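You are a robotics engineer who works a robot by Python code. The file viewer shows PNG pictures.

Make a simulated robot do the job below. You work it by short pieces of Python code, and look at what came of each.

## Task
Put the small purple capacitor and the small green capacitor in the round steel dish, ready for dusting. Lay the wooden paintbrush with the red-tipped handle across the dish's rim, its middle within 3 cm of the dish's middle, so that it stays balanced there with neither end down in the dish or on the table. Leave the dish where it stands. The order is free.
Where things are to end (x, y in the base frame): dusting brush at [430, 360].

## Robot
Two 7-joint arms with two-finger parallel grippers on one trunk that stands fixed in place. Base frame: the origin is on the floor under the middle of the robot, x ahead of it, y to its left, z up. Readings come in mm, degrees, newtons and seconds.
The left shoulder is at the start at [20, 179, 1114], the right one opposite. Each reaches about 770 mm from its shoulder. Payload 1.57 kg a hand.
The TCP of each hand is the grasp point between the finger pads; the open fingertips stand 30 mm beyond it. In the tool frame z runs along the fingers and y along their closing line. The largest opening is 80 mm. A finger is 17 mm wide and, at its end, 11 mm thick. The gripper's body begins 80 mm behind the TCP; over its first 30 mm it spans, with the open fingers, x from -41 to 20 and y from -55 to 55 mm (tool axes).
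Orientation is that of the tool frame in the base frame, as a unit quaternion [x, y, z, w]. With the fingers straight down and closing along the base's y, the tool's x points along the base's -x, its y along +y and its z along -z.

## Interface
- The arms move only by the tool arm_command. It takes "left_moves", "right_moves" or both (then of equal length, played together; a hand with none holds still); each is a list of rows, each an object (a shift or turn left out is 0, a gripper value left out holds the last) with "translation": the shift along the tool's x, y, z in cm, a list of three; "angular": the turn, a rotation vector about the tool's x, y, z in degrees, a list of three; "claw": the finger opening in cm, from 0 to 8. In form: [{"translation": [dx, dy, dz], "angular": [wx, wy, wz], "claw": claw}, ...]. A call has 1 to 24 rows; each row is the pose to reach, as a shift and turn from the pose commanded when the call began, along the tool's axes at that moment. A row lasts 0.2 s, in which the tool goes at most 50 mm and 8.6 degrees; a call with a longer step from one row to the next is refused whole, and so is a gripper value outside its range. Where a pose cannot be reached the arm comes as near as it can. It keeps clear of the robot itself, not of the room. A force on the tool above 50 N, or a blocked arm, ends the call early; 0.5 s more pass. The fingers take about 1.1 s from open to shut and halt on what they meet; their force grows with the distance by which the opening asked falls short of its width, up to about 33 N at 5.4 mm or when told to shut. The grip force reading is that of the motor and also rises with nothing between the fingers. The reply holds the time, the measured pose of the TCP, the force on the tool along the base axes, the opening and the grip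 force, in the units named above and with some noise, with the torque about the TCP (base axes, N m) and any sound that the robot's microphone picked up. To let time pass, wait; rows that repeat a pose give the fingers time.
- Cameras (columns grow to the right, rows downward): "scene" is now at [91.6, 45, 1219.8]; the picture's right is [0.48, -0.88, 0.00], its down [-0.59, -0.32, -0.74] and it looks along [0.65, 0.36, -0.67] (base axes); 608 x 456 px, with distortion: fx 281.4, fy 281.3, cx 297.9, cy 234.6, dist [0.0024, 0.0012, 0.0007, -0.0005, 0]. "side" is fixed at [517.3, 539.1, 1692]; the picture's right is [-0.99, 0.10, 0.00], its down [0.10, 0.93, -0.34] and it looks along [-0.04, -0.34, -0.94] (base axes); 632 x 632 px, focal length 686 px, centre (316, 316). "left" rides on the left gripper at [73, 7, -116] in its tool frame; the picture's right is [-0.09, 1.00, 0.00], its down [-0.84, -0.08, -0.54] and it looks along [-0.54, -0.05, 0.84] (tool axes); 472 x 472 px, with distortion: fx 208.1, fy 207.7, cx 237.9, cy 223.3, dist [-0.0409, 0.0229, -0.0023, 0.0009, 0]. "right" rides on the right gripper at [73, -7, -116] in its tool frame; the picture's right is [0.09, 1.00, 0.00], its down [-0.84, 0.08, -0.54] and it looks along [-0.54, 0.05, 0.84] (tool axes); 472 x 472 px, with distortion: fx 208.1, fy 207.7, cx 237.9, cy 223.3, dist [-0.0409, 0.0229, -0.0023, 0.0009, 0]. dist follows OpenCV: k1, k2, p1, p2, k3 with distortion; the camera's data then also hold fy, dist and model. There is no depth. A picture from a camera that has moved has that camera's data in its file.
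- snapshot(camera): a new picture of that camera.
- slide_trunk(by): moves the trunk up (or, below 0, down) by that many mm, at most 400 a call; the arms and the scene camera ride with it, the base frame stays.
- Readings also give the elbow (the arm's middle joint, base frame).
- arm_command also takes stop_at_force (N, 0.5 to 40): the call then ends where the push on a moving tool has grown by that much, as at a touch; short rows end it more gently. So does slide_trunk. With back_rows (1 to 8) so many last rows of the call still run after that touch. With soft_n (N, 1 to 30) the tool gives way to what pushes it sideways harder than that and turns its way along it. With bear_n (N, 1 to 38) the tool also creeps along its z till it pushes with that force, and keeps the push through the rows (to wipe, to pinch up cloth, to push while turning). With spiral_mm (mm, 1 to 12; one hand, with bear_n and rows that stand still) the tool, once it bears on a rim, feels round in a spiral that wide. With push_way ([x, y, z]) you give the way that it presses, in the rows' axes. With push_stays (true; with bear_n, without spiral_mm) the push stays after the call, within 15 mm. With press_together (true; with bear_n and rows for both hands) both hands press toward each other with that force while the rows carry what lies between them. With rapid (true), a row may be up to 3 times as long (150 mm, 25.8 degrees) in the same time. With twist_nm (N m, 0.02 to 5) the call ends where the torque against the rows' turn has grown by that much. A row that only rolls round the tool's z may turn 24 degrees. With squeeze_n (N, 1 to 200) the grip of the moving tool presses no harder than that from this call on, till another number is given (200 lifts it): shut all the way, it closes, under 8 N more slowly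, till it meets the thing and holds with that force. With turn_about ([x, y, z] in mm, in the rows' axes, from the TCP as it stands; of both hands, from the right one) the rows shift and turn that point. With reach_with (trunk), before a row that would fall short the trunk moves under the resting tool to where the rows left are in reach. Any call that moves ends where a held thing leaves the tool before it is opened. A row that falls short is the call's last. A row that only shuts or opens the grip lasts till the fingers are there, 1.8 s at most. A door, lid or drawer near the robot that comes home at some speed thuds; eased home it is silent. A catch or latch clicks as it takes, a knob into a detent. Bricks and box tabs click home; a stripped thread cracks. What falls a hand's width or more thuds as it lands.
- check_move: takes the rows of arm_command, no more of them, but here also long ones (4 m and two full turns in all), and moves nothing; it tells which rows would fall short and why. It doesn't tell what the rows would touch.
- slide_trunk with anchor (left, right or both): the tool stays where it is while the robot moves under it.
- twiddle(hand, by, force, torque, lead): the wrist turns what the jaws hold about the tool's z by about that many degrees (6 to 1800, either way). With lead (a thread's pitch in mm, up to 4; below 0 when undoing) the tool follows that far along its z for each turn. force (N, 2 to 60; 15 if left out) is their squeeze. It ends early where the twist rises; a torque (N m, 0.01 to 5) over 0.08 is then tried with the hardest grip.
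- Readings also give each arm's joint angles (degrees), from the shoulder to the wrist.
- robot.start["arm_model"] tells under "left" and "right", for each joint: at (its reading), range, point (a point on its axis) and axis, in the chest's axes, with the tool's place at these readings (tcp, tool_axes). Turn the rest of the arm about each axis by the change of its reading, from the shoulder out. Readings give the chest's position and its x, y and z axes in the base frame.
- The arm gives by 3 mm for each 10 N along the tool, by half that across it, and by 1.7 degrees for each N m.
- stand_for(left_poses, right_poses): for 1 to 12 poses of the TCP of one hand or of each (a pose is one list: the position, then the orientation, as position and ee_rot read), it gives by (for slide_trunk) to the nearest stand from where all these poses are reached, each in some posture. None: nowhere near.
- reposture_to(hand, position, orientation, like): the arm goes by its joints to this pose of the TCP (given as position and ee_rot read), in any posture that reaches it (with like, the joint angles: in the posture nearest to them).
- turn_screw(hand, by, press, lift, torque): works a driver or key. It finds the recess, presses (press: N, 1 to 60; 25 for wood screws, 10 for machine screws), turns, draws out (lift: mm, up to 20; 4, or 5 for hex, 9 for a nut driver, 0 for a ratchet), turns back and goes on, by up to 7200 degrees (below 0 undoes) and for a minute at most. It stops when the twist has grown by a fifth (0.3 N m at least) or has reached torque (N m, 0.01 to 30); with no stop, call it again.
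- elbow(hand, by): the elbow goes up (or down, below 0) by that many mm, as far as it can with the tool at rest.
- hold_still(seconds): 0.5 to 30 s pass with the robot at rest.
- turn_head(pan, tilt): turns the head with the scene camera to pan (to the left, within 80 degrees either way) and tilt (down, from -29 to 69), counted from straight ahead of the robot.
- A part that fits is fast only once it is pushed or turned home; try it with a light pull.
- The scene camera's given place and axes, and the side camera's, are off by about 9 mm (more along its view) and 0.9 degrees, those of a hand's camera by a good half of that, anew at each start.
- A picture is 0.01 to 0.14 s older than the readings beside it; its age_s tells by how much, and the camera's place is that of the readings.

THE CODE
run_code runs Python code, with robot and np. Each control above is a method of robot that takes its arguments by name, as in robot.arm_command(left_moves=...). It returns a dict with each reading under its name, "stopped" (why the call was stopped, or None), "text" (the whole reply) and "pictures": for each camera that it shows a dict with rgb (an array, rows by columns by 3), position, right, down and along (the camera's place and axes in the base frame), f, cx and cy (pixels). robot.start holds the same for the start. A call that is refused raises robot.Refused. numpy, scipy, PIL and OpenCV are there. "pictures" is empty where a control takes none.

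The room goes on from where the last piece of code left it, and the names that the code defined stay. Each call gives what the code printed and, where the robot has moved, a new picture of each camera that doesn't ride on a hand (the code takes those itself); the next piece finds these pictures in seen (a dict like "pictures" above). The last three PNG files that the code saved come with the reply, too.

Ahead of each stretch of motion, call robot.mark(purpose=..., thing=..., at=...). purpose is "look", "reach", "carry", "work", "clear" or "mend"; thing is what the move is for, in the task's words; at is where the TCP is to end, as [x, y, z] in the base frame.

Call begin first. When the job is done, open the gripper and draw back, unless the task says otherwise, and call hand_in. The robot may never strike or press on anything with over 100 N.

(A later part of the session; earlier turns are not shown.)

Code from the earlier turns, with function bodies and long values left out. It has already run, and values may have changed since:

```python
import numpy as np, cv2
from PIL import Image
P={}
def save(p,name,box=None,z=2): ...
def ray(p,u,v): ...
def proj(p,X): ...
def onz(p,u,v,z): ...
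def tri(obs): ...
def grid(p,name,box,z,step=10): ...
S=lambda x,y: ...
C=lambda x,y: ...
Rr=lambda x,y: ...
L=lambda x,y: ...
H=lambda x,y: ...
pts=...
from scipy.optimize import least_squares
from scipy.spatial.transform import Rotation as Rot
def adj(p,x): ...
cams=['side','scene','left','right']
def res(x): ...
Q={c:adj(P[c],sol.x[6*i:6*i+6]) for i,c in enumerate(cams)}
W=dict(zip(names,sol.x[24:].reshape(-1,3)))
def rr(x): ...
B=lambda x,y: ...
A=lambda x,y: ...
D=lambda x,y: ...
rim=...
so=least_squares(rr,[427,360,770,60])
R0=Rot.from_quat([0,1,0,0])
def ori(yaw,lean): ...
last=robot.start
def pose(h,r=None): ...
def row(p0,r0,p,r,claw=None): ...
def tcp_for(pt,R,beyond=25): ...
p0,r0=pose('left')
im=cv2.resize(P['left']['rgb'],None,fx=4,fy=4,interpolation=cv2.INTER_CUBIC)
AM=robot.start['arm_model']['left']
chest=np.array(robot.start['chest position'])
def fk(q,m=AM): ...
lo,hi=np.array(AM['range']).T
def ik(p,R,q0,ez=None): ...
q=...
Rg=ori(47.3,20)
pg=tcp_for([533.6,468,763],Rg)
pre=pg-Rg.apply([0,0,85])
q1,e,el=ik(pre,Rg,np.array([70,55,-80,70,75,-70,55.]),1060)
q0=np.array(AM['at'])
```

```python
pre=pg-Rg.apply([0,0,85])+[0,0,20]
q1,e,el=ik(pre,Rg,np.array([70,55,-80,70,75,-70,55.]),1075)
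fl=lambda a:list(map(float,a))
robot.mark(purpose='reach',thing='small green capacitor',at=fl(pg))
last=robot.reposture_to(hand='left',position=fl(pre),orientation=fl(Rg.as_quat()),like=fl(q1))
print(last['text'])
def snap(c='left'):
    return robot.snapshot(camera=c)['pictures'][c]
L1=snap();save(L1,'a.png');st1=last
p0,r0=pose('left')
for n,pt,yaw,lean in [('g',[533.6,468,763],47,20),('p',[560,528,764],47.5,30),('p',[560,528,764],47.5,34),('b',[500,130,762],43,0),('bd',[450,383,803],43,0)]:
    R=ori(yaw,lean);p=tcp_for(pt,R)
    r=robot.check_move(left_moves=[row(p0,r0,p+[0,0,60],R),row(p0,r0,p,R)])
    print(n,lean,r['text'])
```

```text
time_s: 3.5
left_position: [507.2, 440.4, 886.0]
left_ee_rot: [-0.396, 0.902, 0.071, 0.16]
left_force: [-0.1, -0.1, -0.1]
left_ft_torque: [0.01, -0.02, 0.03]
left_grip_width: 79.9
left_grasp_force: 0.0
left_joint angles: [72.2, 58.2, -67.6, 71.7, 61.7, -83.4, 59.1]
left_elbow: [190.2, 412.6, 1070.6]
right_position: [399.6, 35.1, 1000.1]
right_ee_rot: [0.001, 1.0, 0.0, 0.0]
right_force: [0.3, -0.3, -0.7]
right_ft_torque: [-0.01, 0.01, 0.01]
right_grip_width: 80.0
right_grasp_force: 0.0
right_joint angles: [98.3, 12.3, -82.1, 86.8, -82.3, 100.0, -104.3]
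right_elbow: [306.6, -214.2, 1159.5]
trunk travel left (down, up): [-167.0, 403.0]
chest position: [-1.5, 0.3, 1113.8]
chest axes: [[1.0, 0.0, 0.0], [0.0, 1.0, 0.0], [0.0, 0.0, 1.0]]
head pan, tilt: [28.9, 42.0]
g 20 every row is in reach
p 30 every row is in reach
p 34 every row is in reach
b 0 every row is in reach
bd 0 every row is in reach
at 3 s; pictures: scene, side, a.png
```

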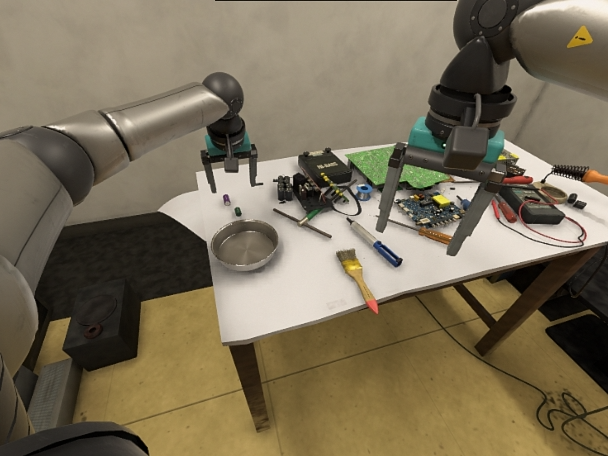

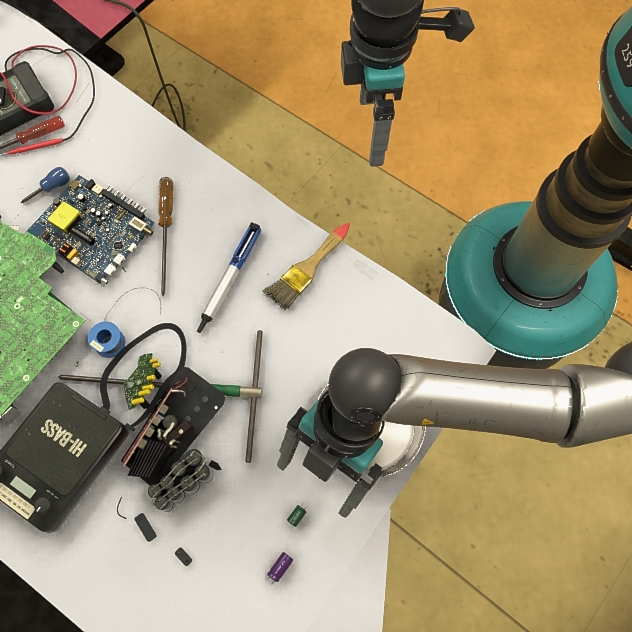

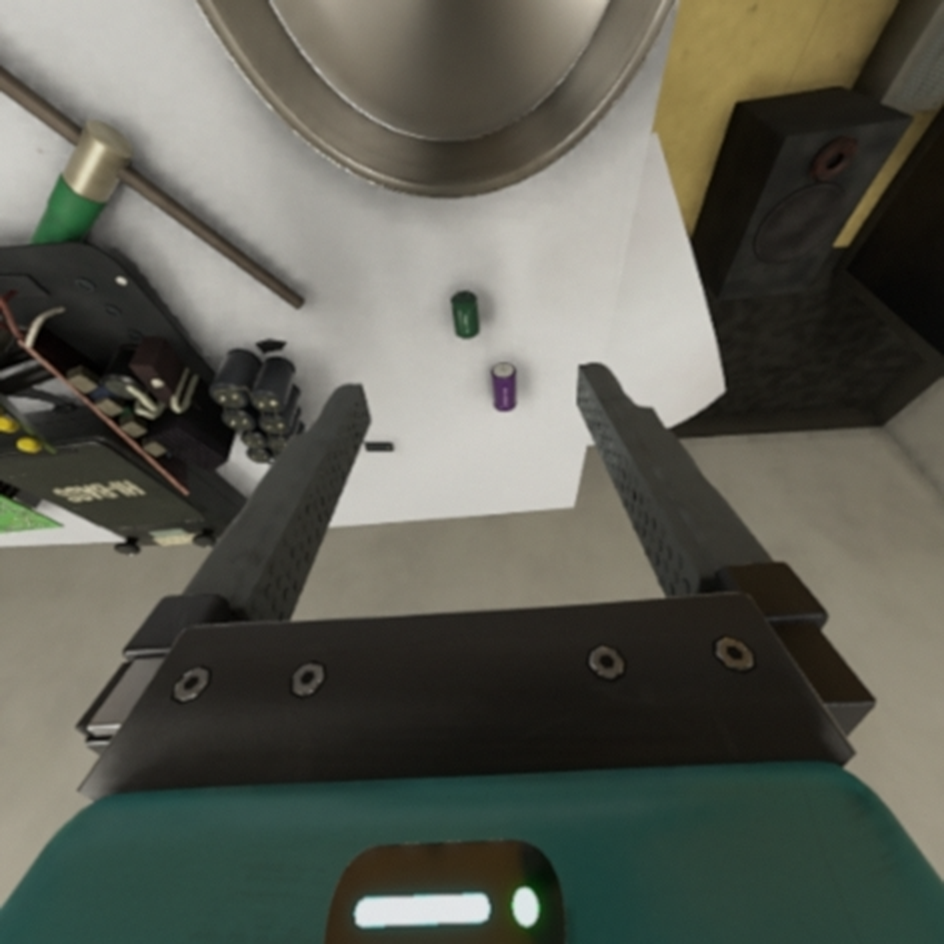

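```python
def adjc(p,x):
    M=np.stack([p['right'],p['down'],p['along']],1)
    return adj(p,np.r_[M@x[:3],M@x[3:]])
V={c:(c,P[c]) for c in cams};V['L1']=('left',L1)
pts['green']['L1']=H(465.5,315);pts['purple']['L1']=H(504,387);pts['T2']['L1']=H(302,304)
def bundle():
    global cal,W
    names=list(pts)
    X0=np.array([tri([(V[c][1],*uv) for c,uv in pts[k].items()])[0] for k in names])
    def res(x):
        r=[];Qv={v:adjc(p,x[6*cams.index(c):6*cams.index(c)+6]) for v,(c,p) in V.items()}
        for k,Xk in zip(names,x[24:].reshape(-1,3)):
            for c,uv in pts[k].items(): r+=list((proj(Qv[c],Xk)[0]-uv)/.6)
        for i,c in enumerate(cams):
            f=1 if i<2 else .55
            r+=list(x[6*i:6*i+3]/(6*f))+list(x[6*i+3:6*i+6]/(.55*f))
        return np.array(r)
    sol=least_squares(res,np.r_[np.zeros(24),X0.ravel()])
    cal=dict(zip(cams,sol.x[:24].reshape(4,6)));W=dict(zip(names,sol.x[24:].reshape(-1,3)))
    print(sol.cost,sol.x[:24].reshape(4,6).round(2))
    for k in W: print(k,W[k].round(1))
bundle()
grid(L1,'a.png',(165,130,325,230),6)
grid(seen['side'],'b.png',(260,420,400,540),7)
grid(seen['scene'],'c.png',(195,150,285,230),10)
p0,r0=pose('left')
for c,p in [('side',seen['side']),('scene',seen['scene']),('left',L1)]:
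    print(c,proj(adjc(p,cal[c]),p0+r0.apply([[x,y,30] for y in(-40,40) for x in (-8.5,8.5)])).round(1).tolist())
```

```text
11.727177919387701 [[-0.53  0.77 -1.92  0.25 -0.15  0.14]
 [ 1.3   0.68 -7.1  -0.23  0.41 -0.06]
 [ 2.87  3.72  1.11 -0.22  0.25 -0.  ]
 [ 0.56  1.44  4.4  -0.02 -0.31  0.34]]
dishc [432.  362.3 765.2]
tip [418.8  47.5 757.8]
T1 [568.1 209.4 762.5]
T2 [597.7 394.3 759.5]
pen [655.4 202.9 764. ]
green [539.7 469.7 761.5]
purple [566.3 529.9 762.3]
corner [234.  270.6 752.7]
mark [403.8 124.7 752.5]
dot [549.9 117.4 752.7]
side [[282.5, 472.7], [290.8, 462.5], [336.7, 514.1], [344.5, 503.2]]
scene [[248.5, 182.0], [250.1, 187.5], [214.9, 187.7], [216.1, 193.4]]
left [[187.5, 208.5], [182.6, 189.2], [287.0, 200.4], [287.8, 180.1]]
at 3 s; pictures: a.png, b.png, c.png
```

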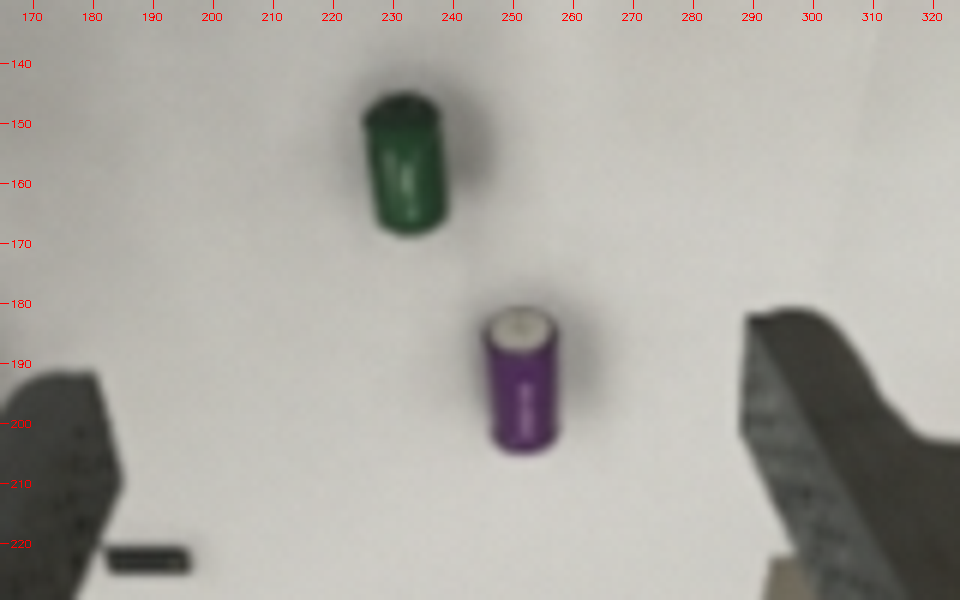

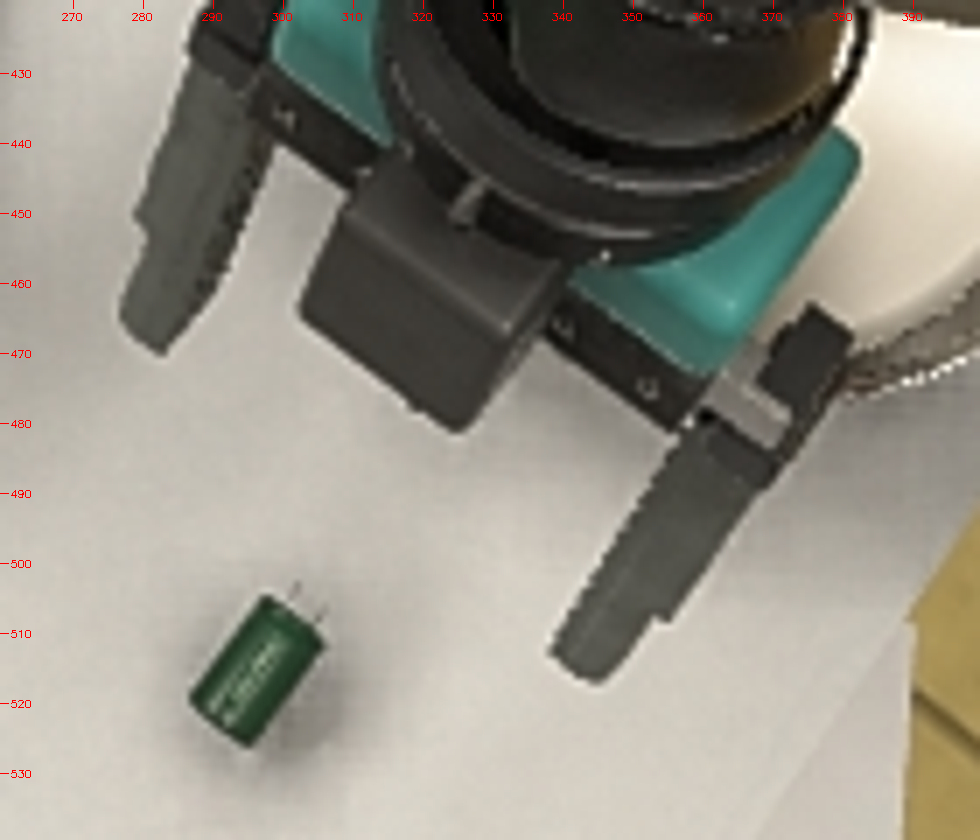

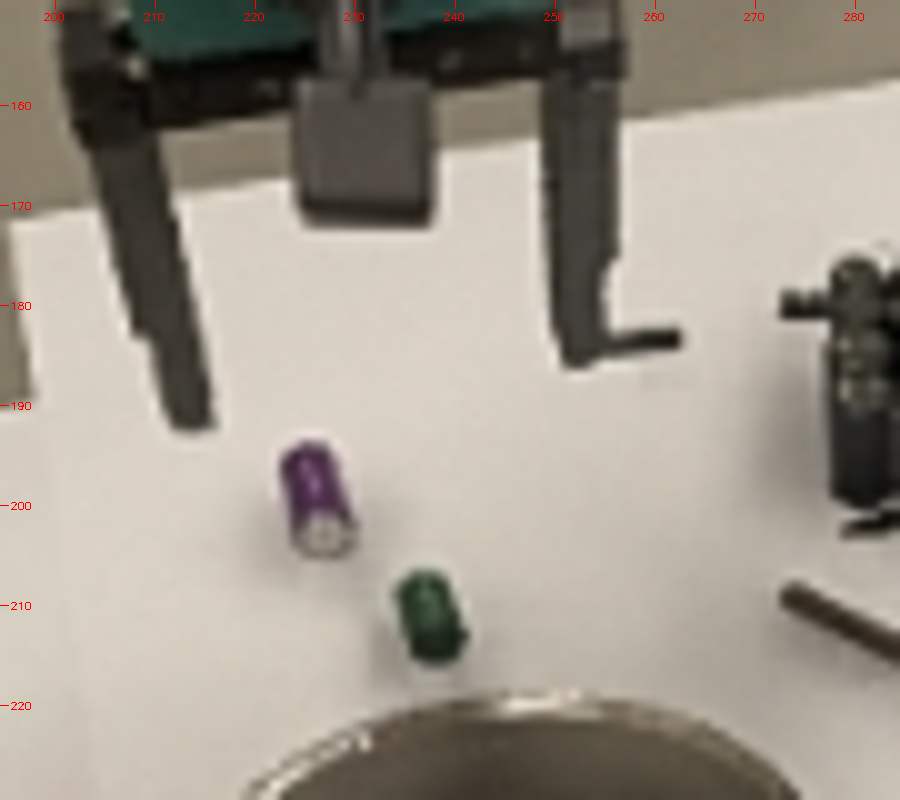

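```python
from scipy.spatial.transform import Slerp
from scipy.special import comb
def brief(r):
    print('stopped',r['stopped'],{k[5:]:r[k] for k in['left_position','left_ee_rot','left_force','left_grip_width','left_grasp_force','left_joint angles']},[l for l in r['text'].split('\n') if 'sound' in l.lower()])
def plan(ctrl,R,claw=None,step=35,astep=6,rw=(0,1),nmin=2,h='left'):
    # Bezier path through control points, eased
    p0,r0=pose(h);Cp=np.array([p0]+list(ctrl),float);k=len(Cp)-1
    t=np.linspace(0,1,400)[:,None]
    cur=sum(comb(k,i)*t**i*(1-t)**(k-i)*Cp[i] for i in range(k+1))
    sl=np.r_[0,np.cumsum(np.linalg.norm(np.diff(cur,axis=0),axis=1))];Ln=sl[-1]
    sp=Slerp([0,1],Rot.concatenate([r0,R]))
    for n in range(nmin,25):
        u=np.arange(n+1)/n;s=.25*u+.75*(3*u**2-2*u**3)
        ps=np.stack([np.interp(s*Ln,sl,cur[:,j]) for j in range(3)],1)
        rs=sp(np.clip((s-rw[0])/(rw[1]-rw[0]),0,1))
        if np.linalg.norm(np.diff(ps,axis=0),axis=1).max()<=step and np.degrees((rs[:-1].inv()*rs[1:]).magnitude()).max()<=astep: break
    return [row(p0,r0,ps[i],rs[i],claw) for i in range(1,n+1)],ps,rs
def go(ctrl,R,claw=None,step=35,astep=6,rw=(0,1),nmin=2,**kw):
    global last
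    rows,_,_=plan(ctrl,R,claw,step,astep,rw,nmin)
    last=robot.arm_command(left_moves=rows,**kw);brief(last);return last
def touch(dz,R,f=2.5,back=1.0,stp=2.0,dxy=(0,0)):
    global last
    p0,r0=pose('left');n=int(np.ceil(dz/stp))
    ps=[p0+[dxy[0]*min(1,i/3),dxy[1]*min(1,i/3),-dz*i/n] for i in range(1,n+1)]
    rows=[row(p0,r0,p,r0) for p in ps];kw={}
    if back: rows.append(row(p0,r0,ps[-1]+[0,0,back],r0));kw['back_rows']=1
    last=robot.arm_command(left_moves=rows,stop_at_force=f,**kw);brief(last);return last
def grip(w,**kw):
    global last
    last=robot.arm_command(left_moves=[{'claw':w/10}],**kw);brief(last);return last
pg=tcp_for([539.3,469.8,761.5],Rg,26)
robot.mark(purpose='reach',thing='small green capacitor',at=fl(pg))
go([pg+[-5,-5,45],pg+[0,0,9]],Rg,claw=36,step=25,nmin=6)
L2=snap();grid(L2,'a.png',(165,130,325,260),6)
p0,r0=pose('left');print(proj(adjc(L2,cal['left']),[W['green'],W['purple']]))
```

```text
stopped None {'position': [532.8, 463.0, 796.3], 'ee_rot': [-0.396, 0.902, 0.071, 0.16], 'force': [1.2, -0.2, 0.0], 'grip_width': 36.4, 'grasp_force': 0.0, 'joint angles': [65.6, 48.0, -67.6, 49.4, 59.8, -69.1, 50.4]} []
[[233.76129165 188.84629193]
 [260.3106154  231.54568636]]
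at 5 s; pictures: scene, side, a.png
```

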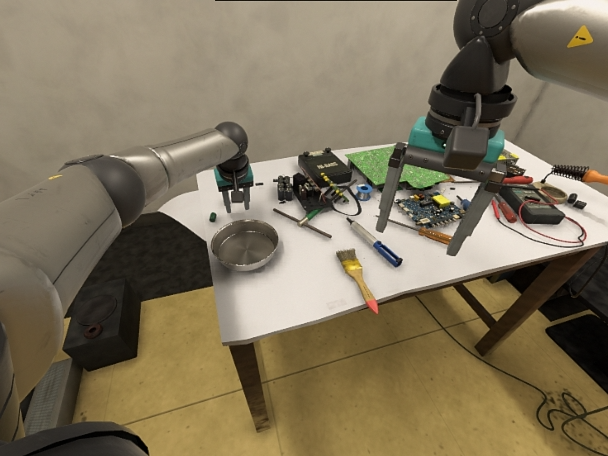

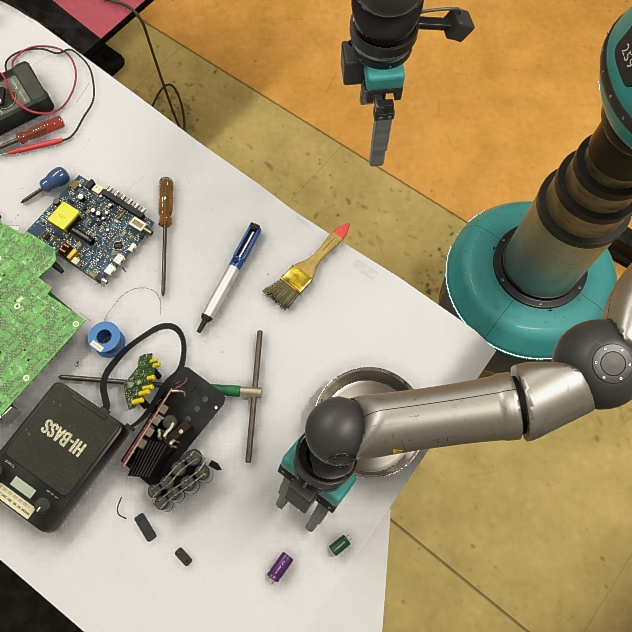

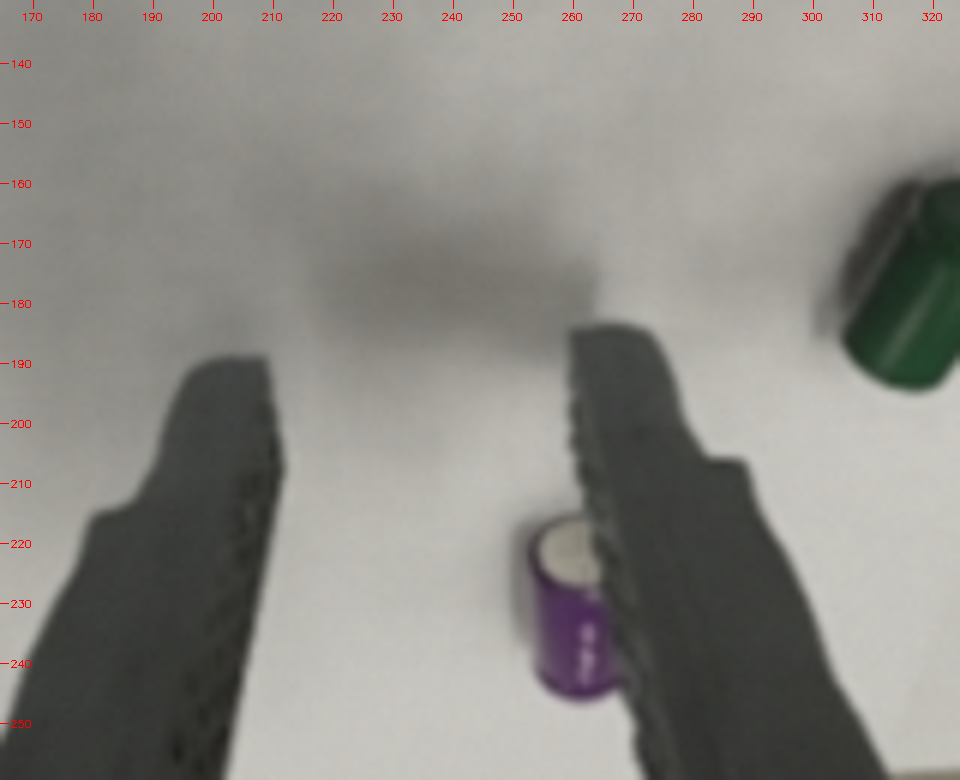

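```python
S2=seen['side']
S3=snap('side');L3=snap();C3=snap('scene')
grid(S3,'a.png',(255,470,405,620),6);save(L3,'b.png');grid(C3,'c.png',(150,165,290,280),7)
def blob(p,box,col):
    im=p['rgb'][box[1]:box[3],box[0]:box[2]].astype(int)
    m=(im[...,1]>im[...,0]+10)&(im[...,1]>im[...,2]+5) if col=='g' else (im[...,2]>im[...,1]+15)&(im[...,0]>im[...,1]+10)
    y,x=np.nonzero(m);return x.mean()+box[0],y.mean()+box[1]
print(blob(S2,(320,525,370,570),'g'),blob(S3,(320,525,370,570),'g'),blob(L2,(290,130,380,220),'g'),blob(L3,(290,130,380,220),'g'))
```

```text
(np.float64(339.15942028985506), np.float64(544.9371980676328)) (np.float64(339.21463414634144), np.float64(544.8585365853659)) (np.float64(321.07677902621725), np.float64(179.27528089887642)) (np.float64(321.1055456171735), np.float64(178.7871198568873))
at 5 s; pictures: a.png, b.png, c.png
```

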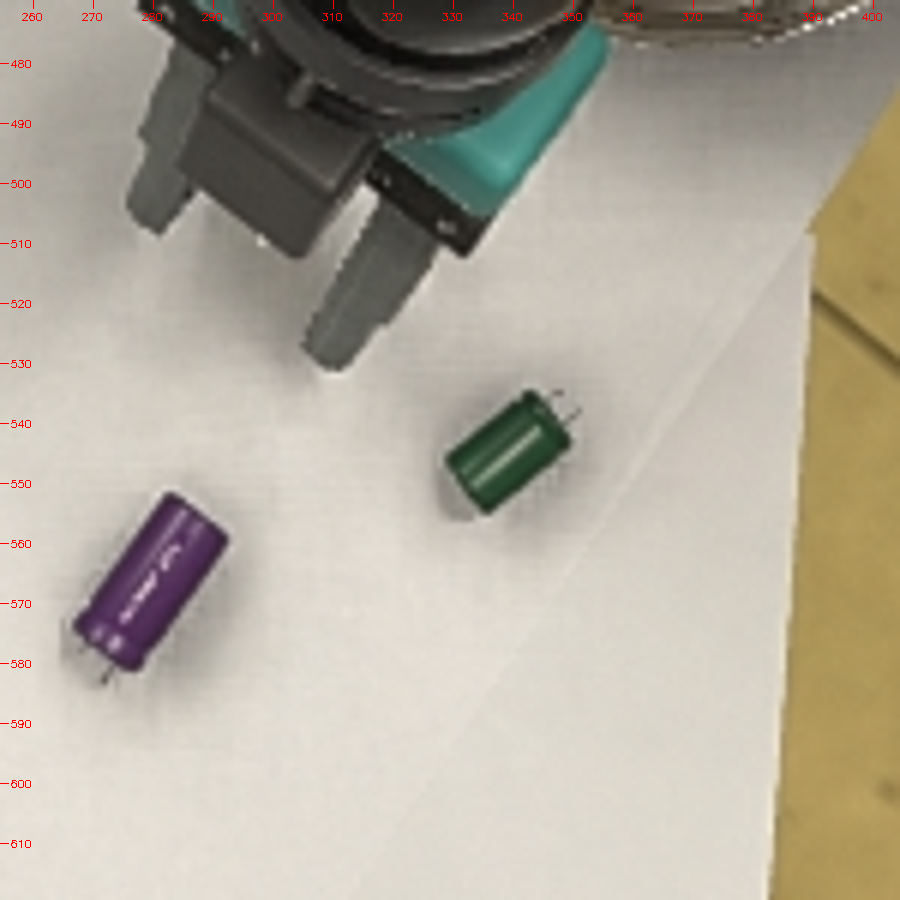

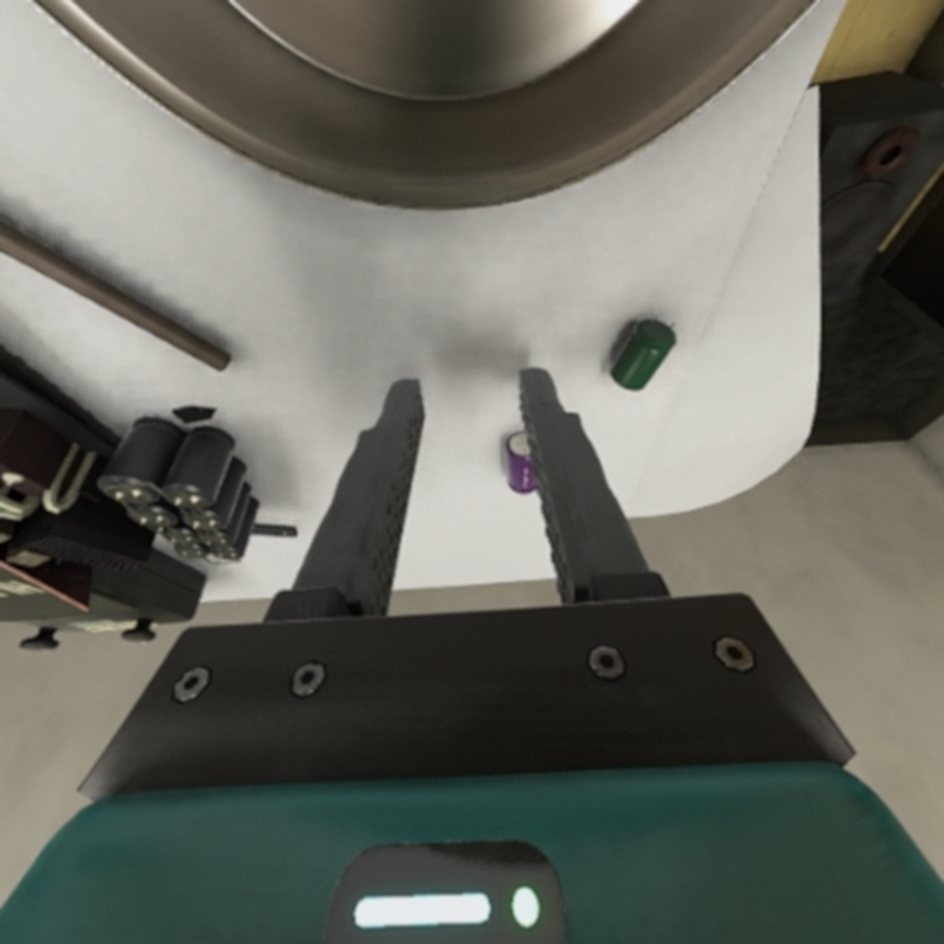

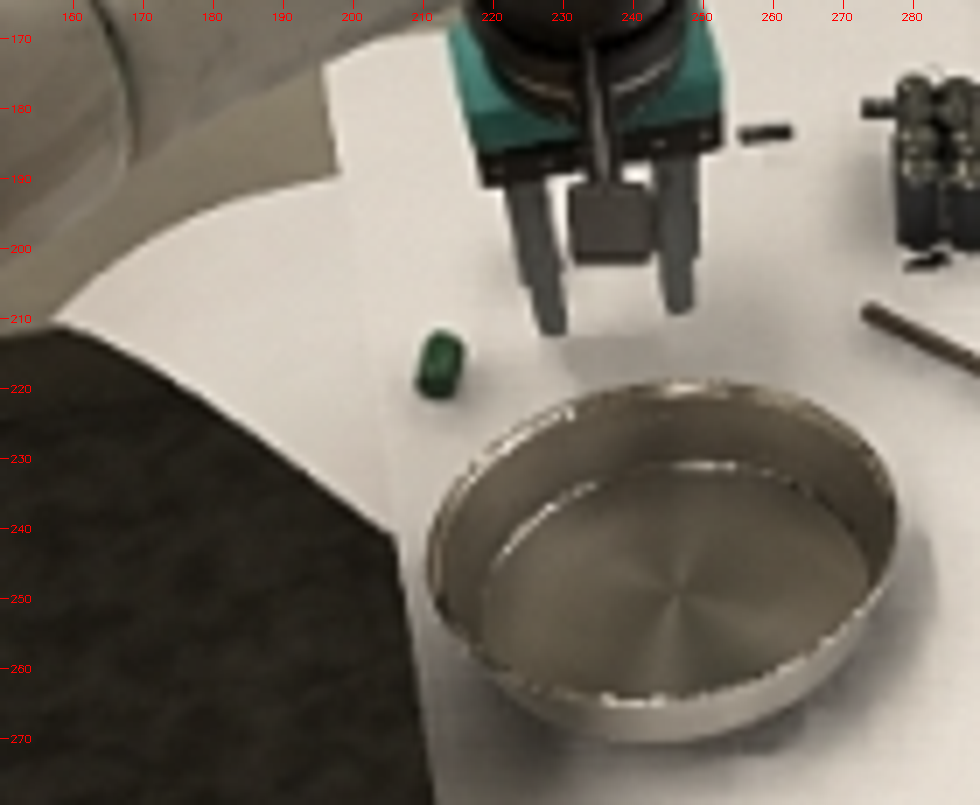

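```python
V['L3']=('left',L3);V['C3']=('scene',C3)
A3=lambda x,y:(255+x/6-.5,470+y/6-.5)
pts['green2']=dict(side=A3(508.5,452),L3=H(643,355),C3=(150+440/7-.5,165+365/7-.5))
pts['T2']['L3']=H(227,362);pts['purple']['L3']=(165+580/6-.5,130+609/6-.5)
pts['green']['L1']=(165+406/6-.5,130+164/6-.5);pts['purple']['L1']=(165+522/6-.5,130+381/6-.5)
bundle()
Sd=adjc(S3,cal['side'])
c=np.array([onz(Sd,*A3(*xy),762) for xy in [(531,389),(573,441),(486,515),(443,462)]]);ax=(c[2]+c[3]-c[0]-c[1])/2
print(c.mean(0),np.degrees(np.arctan2(ax[1],ax[0])))
print(onz(adjc(L3,cal['left']),*H(643,355),W['green2'][2]))
p0,r0=pose('left')
for c,p in [('side',S3),('scene',C3),('left',L3)]:
    print(c,proj(adjc(p,cal[c]),p0+r0.apply([[x,y,30] for y in(-18.2,18.2) for x in (-8.5,8.5)])).round(1).tolist())
```

```text
14.77952433015493 [[-0.8   0.33 -2.9   0.18 -0.15  0.1 ]
 [ 1.49  1.32 -7.36 -0.3   0.39 -0.04]
 [ 1.96  4.37  1.66 -0.01  0.42  0.11]
 [-0.14  0.79  5.16  0.01 -0.29  0.36]]
dishc [432.  362.8 763.1]
tip [419.  47. 755.]
T1 [568.7 209.5 759.9]
T2 [598.5 395.  756.6]
pen [656.3 203.  761.2]
green [540.3 470.5 759.5]
purple [566.7 531.  760.6]
corner [233.4 270.8 750.6]
mark [403.8 124.5 750. ]
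dot [550.4 117.2 750.1]
green2 [487.6 513.3 760.5]
[488.08650251 513.19470906 762.        ] 32.354456773674876
[487.44985596 513.28791843 760.47400974]
side [[281.2, 510.9], [288.9, 501.2], [303.6, 528.4], [311.1, 518.4]]
scene [[243.2, 204.9], [244.6, 210.1], [229.6, 207.5], [230.9, 212.7]]
left [[213.9, 206.7], [210.4, 187.1], [259.1, 202.9], [258.3, 182.8]]
at 5 s; pictures: none, as the robot has not moved
```

```python
Rg=ori(32.4,20);pg=tcp_for([487.6,513.3,760.5],Rg,25)
robot.mark(purpose='mend',thing='small green capacitor',at=fl(pg))
p0,r0=pose('left')
ctrl=[p0+[0,0,38],pg+[0,0,52],pg+[0,0,9]]
print(robot.check_move(left_moves=plan(ctrl,Rg,36,22)[0])['text'])
go(ctrl,Rg,step=22)
L4=snap();grid(L4,'a.png',(165,130,325,260),6)
print(proj(adjc(L4,cal['left']),[W['green2'],W['purple']]))
```

```text
every row is in reach
stopped None {'position': [482.4, 507.9, 792.2], 'ee_rot': [-0.273, 0.946, 0.048, 0.167], 'force': [0.1, -0.9, -0.5], 'grip_width': 36.4, 'grasp_force': 0.1, 'joint angles': [57.8, 62.3, -64.4, 60.6, 68.8, -62.7, 31.5]} []
[[236.79577489 187.07913344]
 [217.71495278 242.36918634]]
at 7 s; pictures: scene, side, a.png
```

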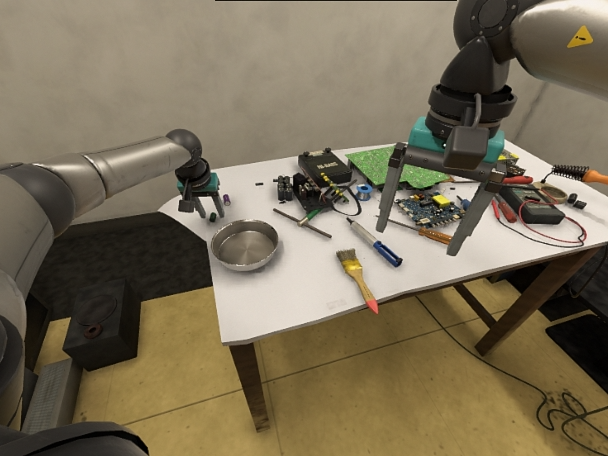

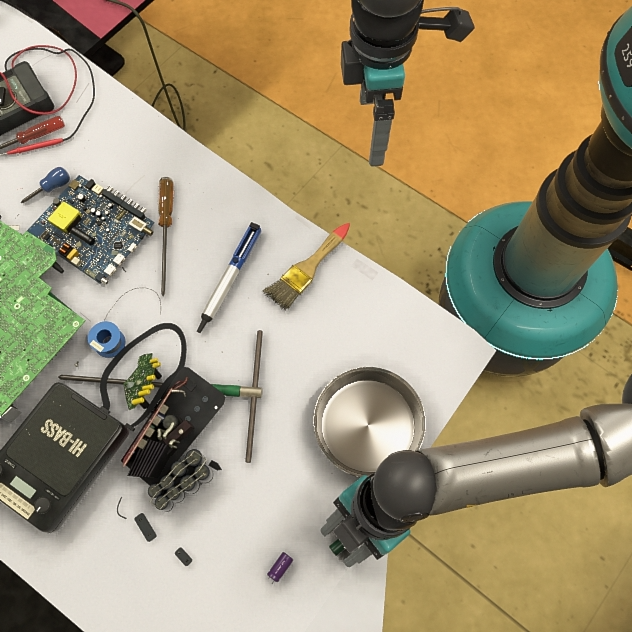

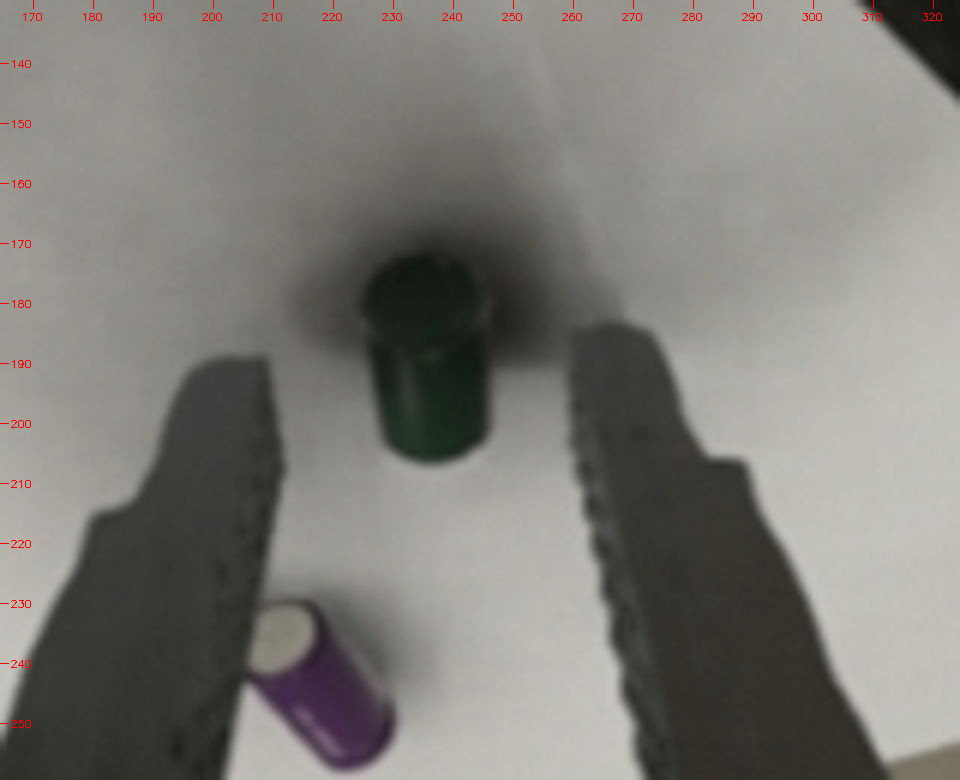

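```python
robot.mark(purpose='reach',thing='small green capacitor',at=fl(pg))
touch(12,Rg,f=2.5,back=1.5,stp=2)
print(last['text'][:400])
grip(0,squeeze_n=15)
zg=last['left_position'][2]
L5=snap();grid(L5,'a.png',(165,130,325,260),6)
```

```text
stopped None {'position': [481.0, 507.6, 781.9], 'ee_rot': [-0.273, 0.946, 0.048, 0.167], 'force': [-0.3, -0.1, 0.4], 'grip_width': 36.4, 'grasp_force': 0.1, 'joint angles': [56.9, 61.4, -64.5, 59.3, 68.6, -61.4, 31.3]} []
time_s: 8.5
left_position: [481.0, 507.6, 781.9]
left_ee_rot: [-0.273, 0.946, 0.048, 0.167]
left_force: [-0.3, -0.1, 0.4]
left_ft_torque: [0.03, 0.02, -0.01]
left_grip_width: 36.4
left_grasp_force: 0.1
left_joint angles: [56.9, 61.4, -64.5, 59.3, 68.6, -61.4, 31.3]
left_elbow: [161.7, 423.0, 1035.3]
right_position: [399.5, 35.0, 1000.2]
right_ee_rot: [0.001, 1.0, 0.0, 0.0]
right_force: [0.3, -1.0,
stopped None {'position': [480.7, 507.7, 781.8], 'ee_rot': [-0.273, 0.946, 0.048, 0.166], 'force': [0.0, 0.1, -0.4], 'grip_width': 15.7, 'grasp_force': 12.6, 'joint angles': [56.9, 61.4, -64.5, 59.4, 68.6, -61.4, 31.3]} []
at 10 s; pictures: scene, side, a.png
```

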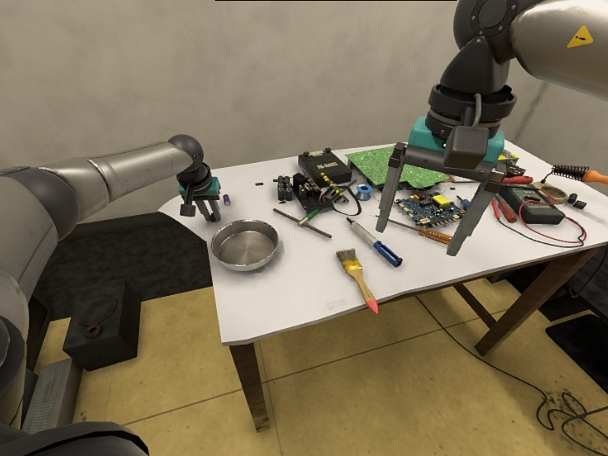

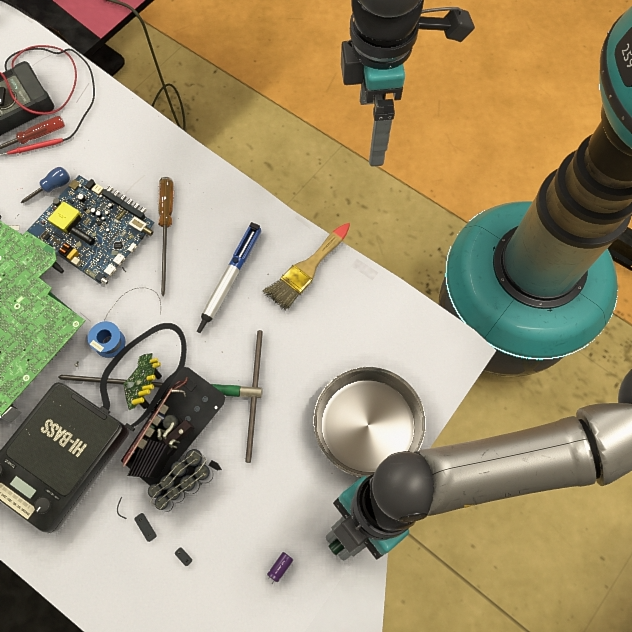

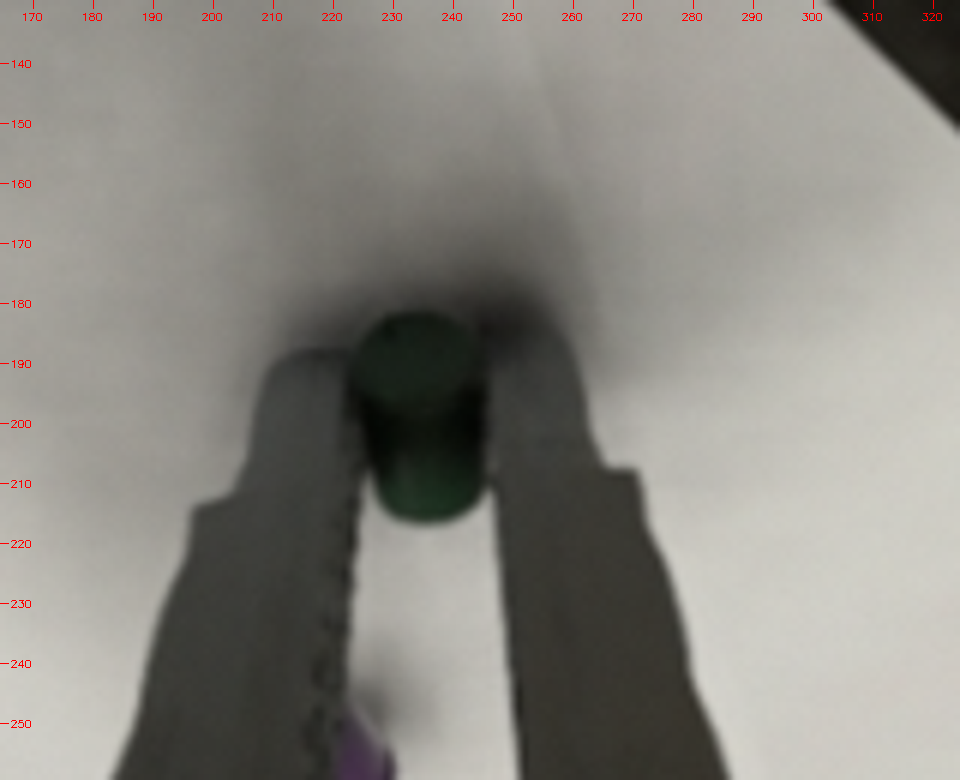

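```python
dc=np.array([431.5,362.3])
p0,r0=pose('left')
pd=np.array([418-6.8,380-5.6,795.])
robot.mark(purpose='carry',thing='small green capacitor',at=fl(pd))
ctrl=[p0+[0,0,105],pd+[0,0,105],pd+[0,0,8]]
rows,ps,rs=plan(ctrl,Rg,None,30)
print([(round(np.linalg.norm(p[:2]+[7,5]-dc)),round(p[2]-32)) for p in ps])
ck=robot.check_move(left_moves=rows)['text'];print(ck)
if 'every row' in ck:
    go(ctrl,Rg,step=30)
    if not last['stopped'] and last['left_grip_width']>10:
        touch(16,Rg,f=2,back=0,stp=2)
L6=snap();save(L6,'a.png')
```

```text
[(161, 750), (160, 759), (157, 776), (148, 797), (131, 817), (106, 831), (78, 837), (51, 831), (32, 816), (24, 797), (22, 781), (22, 771)]
every row is in reach
stopped None {'position': [412.7, 375.6, 801.5], 'ee_rot': [-0.275, 0.946, 0.045, 0.166], 'force': [-0.2, -0.2, 0.3], 'grip_width': 15.6, 'grasp_force': 12.1, 'joint angles': [53.4, 73.6, -69.1, 105.3, 58.0, -70.3, 68.5]} []
stopped stopped in row 6 (left hand): the force on the tool changed by as much as was asked; the commanded pose now lies on the row's line, as far along as the tool got {'position': [412.8, 375.4, 795.0], 'ee_rot': [-0.275, 0.946, 0.045, 0.166], 'force': [0.5, -0.5, 1.3], 'grip_width': 15.6, 'grasp_force': 12.1, 'joint angles': [52.7, 73.1, -69.3, 104.6, 57.4, -69.5, 68.7]} []
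at 14 s; pictures: scene, side, a.png
```

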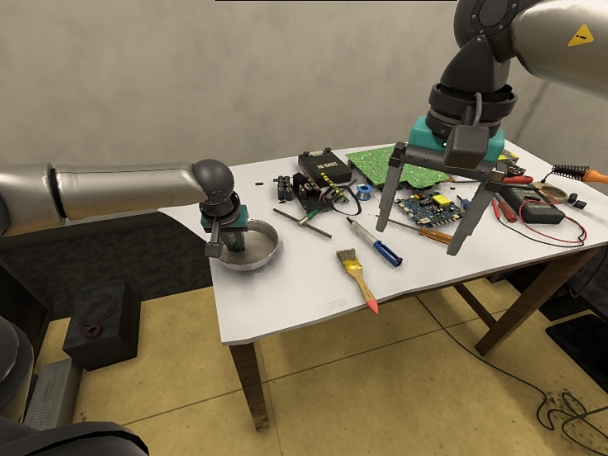

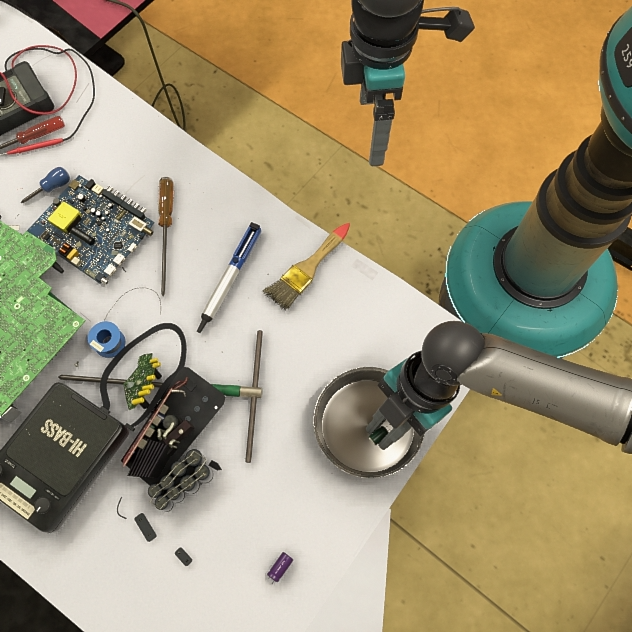

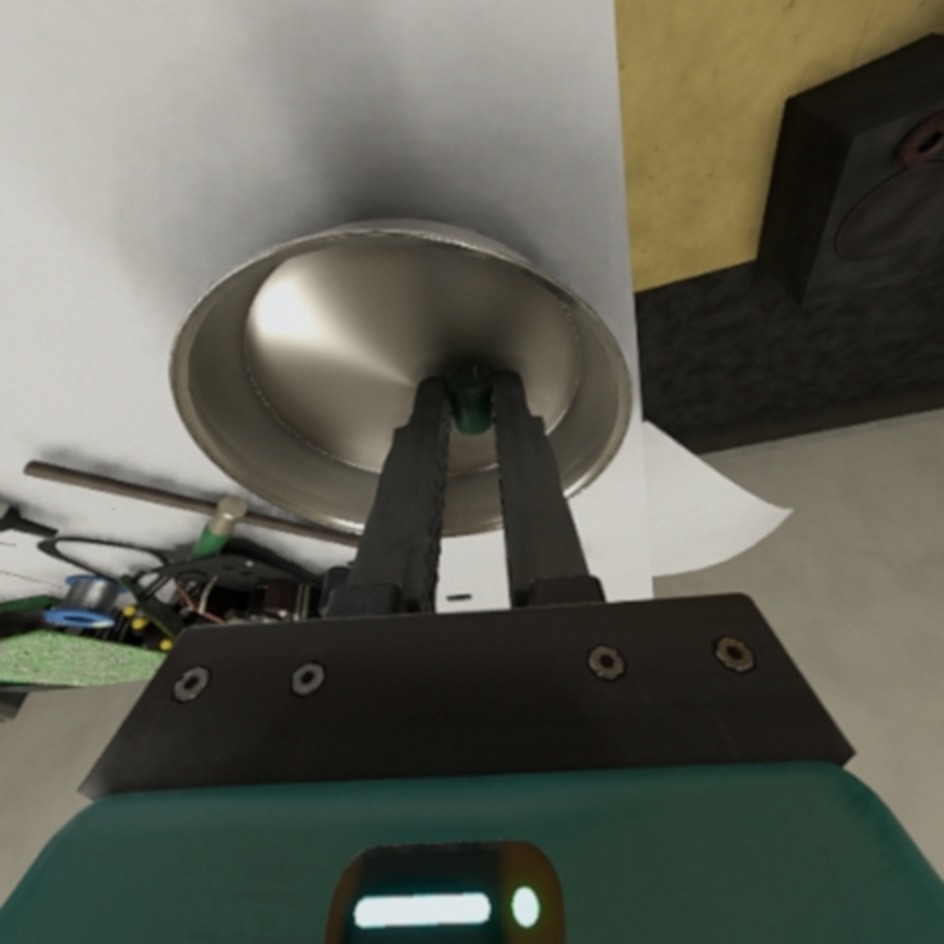

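```python
p0,r0=pose('left')
robot.mark(purpose='clear',thing='small green capacitor',at=fl(p0))
grip(36)
Rp=ori(47.5,33);pp_=tcp_for([566.7,531,759.5],Rp,25.6)
ctrl=[p0+[0,0,110],pp_+[-25,-25,120],pp_+[-2,-2,28]]
rows,ps,rs=plan(ctrl,Rp,None,36)
print([(round(np.linalg.norm((p+r.apply([0,0,30]))[:2]-dc)),round(p[2]-31)) for p,r in zip(ps,rs)])
p0,r0=pose('left')
ck=robot.check_move(left_moves=rows+[row(p0,r0,pp_,Rp)])['text'];print(ck)
if 'every row' in ck:
    robot.mark(purpose='reach',thing='small purple capacitor',at=fl(pp_))
    go(ctrl,Rp,step=36)
L7=snap();grid(L7,'a.png',(165,130,325,260),6)
print(proj(adjc(L7,cal['left']),[W['purple']]),pp_)
```

```text
stopped None {'position': [411.0, 375.8, 795.4], 'ee_rot': [-0.275, 0.946, 0.045, 0.166], 'force': [-0.8, -0.5, 0.9], 'grip_width': 36.1, 'grasp_force': 0.0, 'joint angles': [52.7, 73.3, -69.3, 104.7, 57.4, -69.3, 68.6]} []
[(22, 764), (22, 776), (24, 795), (33, 817), (55, 836), (86, 846), (120, 846), (153, 838), (181, 823), (200, 805), (211, 788), (216, 778)]
every row is in reach
stopped None {'position': [557.5, 518.3, 809.4], 'ee_rot': [-0.387, 0.877, 0.117, 0.259], 'force': [-0.7, 0.3, 0.7], 'grip_width': 36.1, 'grasp_force': 0.0, 'joint angles': [63.9, 47.0, -63.1, 43.3, 47.9, -58.7, 49.5]} []
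[[234.82168103 170.32120547]] [557.28040835 520.72031956 780.96996654]
at 18 s; pictures: scene, side, a.png
```

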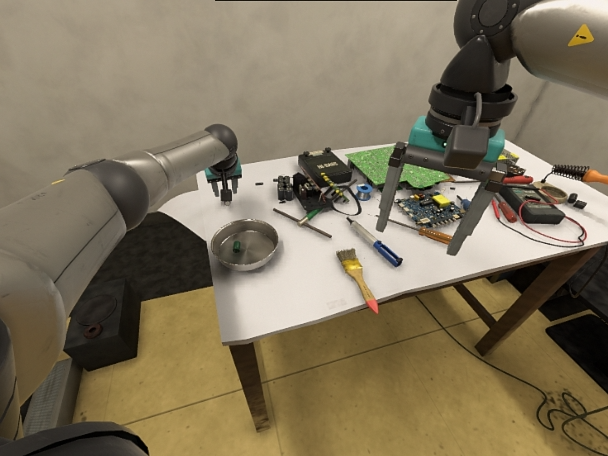

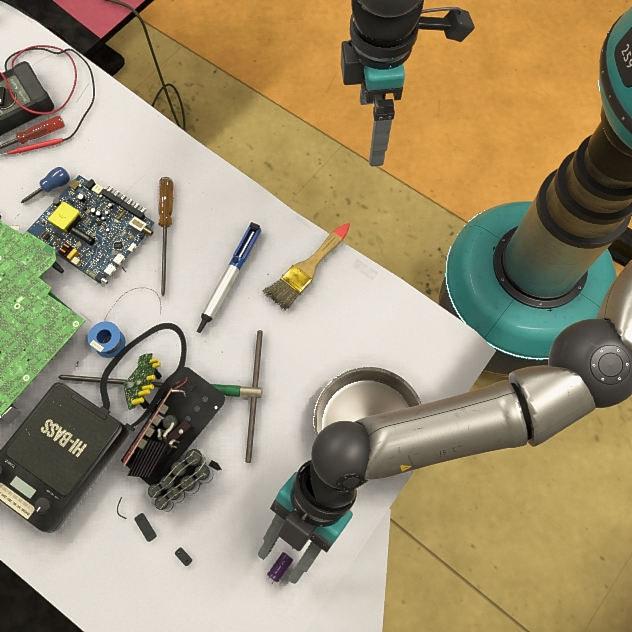

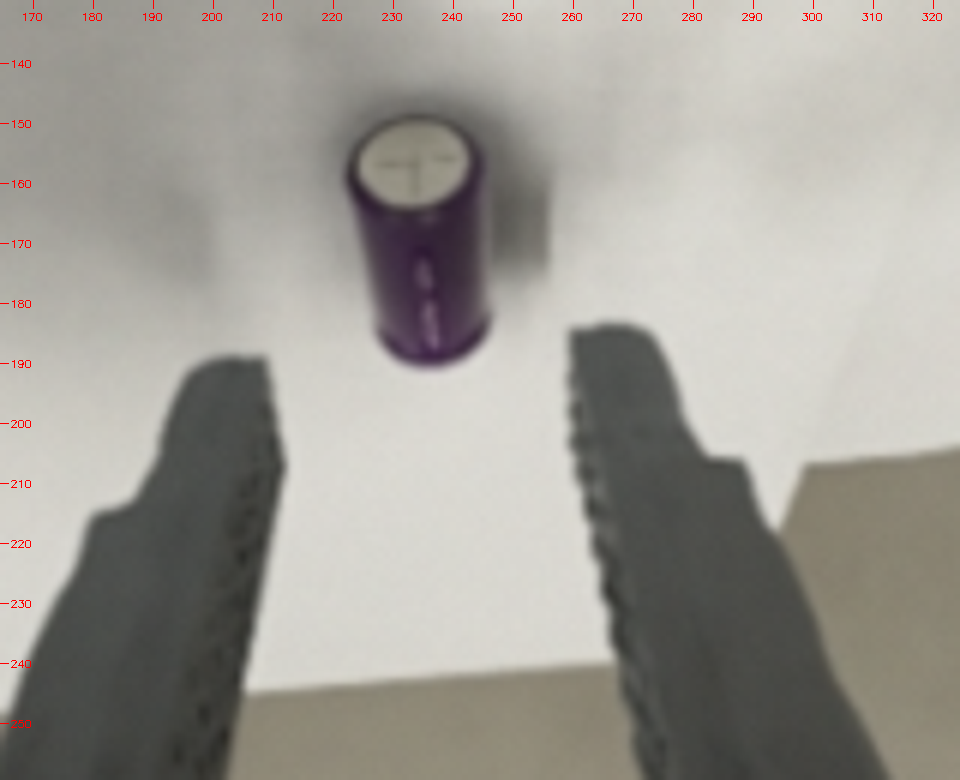

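```python
go([pp_+[0,0,.5]],Rp,step=6,stop_at_force=3)
L8=snap();b=blob(L8,(150,120,330,280),'p');print(b)
if abs(b[0]-235)<8 and abs(b[1]-202)<14:
    grip(0,squeeze_n=15)
L8=snap();grid(L8,'a.png',(165,130,325,260),6)
```

```text
stopped None {'position': [556.6, 520.6, 781.2], 'ee_rot': [-0.384, 0.879, 0.112, 0.26], 'force': [-0.3, 0.3, 0.0], 'grip_width': 36.1, 'grasp_force': 0.0, 'joint angles': [62.0, 44.1, -62.3, 36.6, 48.6, -53.5, 46.7]} []
(np.float64(235.15748031496065), np.float64(206.0826771653543))
stopped None {'position': [556.0, 522.0, 782.2], 'ee_rot': [-0.384, 0.879, 0.112, 0.26], 'force': [0.2, 0.0, 0.1], 'grip_width': 17.4, 'grasp_force': 12.0, 'joint angles': [61.8, 44.4, -62.3, 37.3, 48.5, -53.7, 47.1]} []
at 21 s; pictures: scene, side, a.png
```

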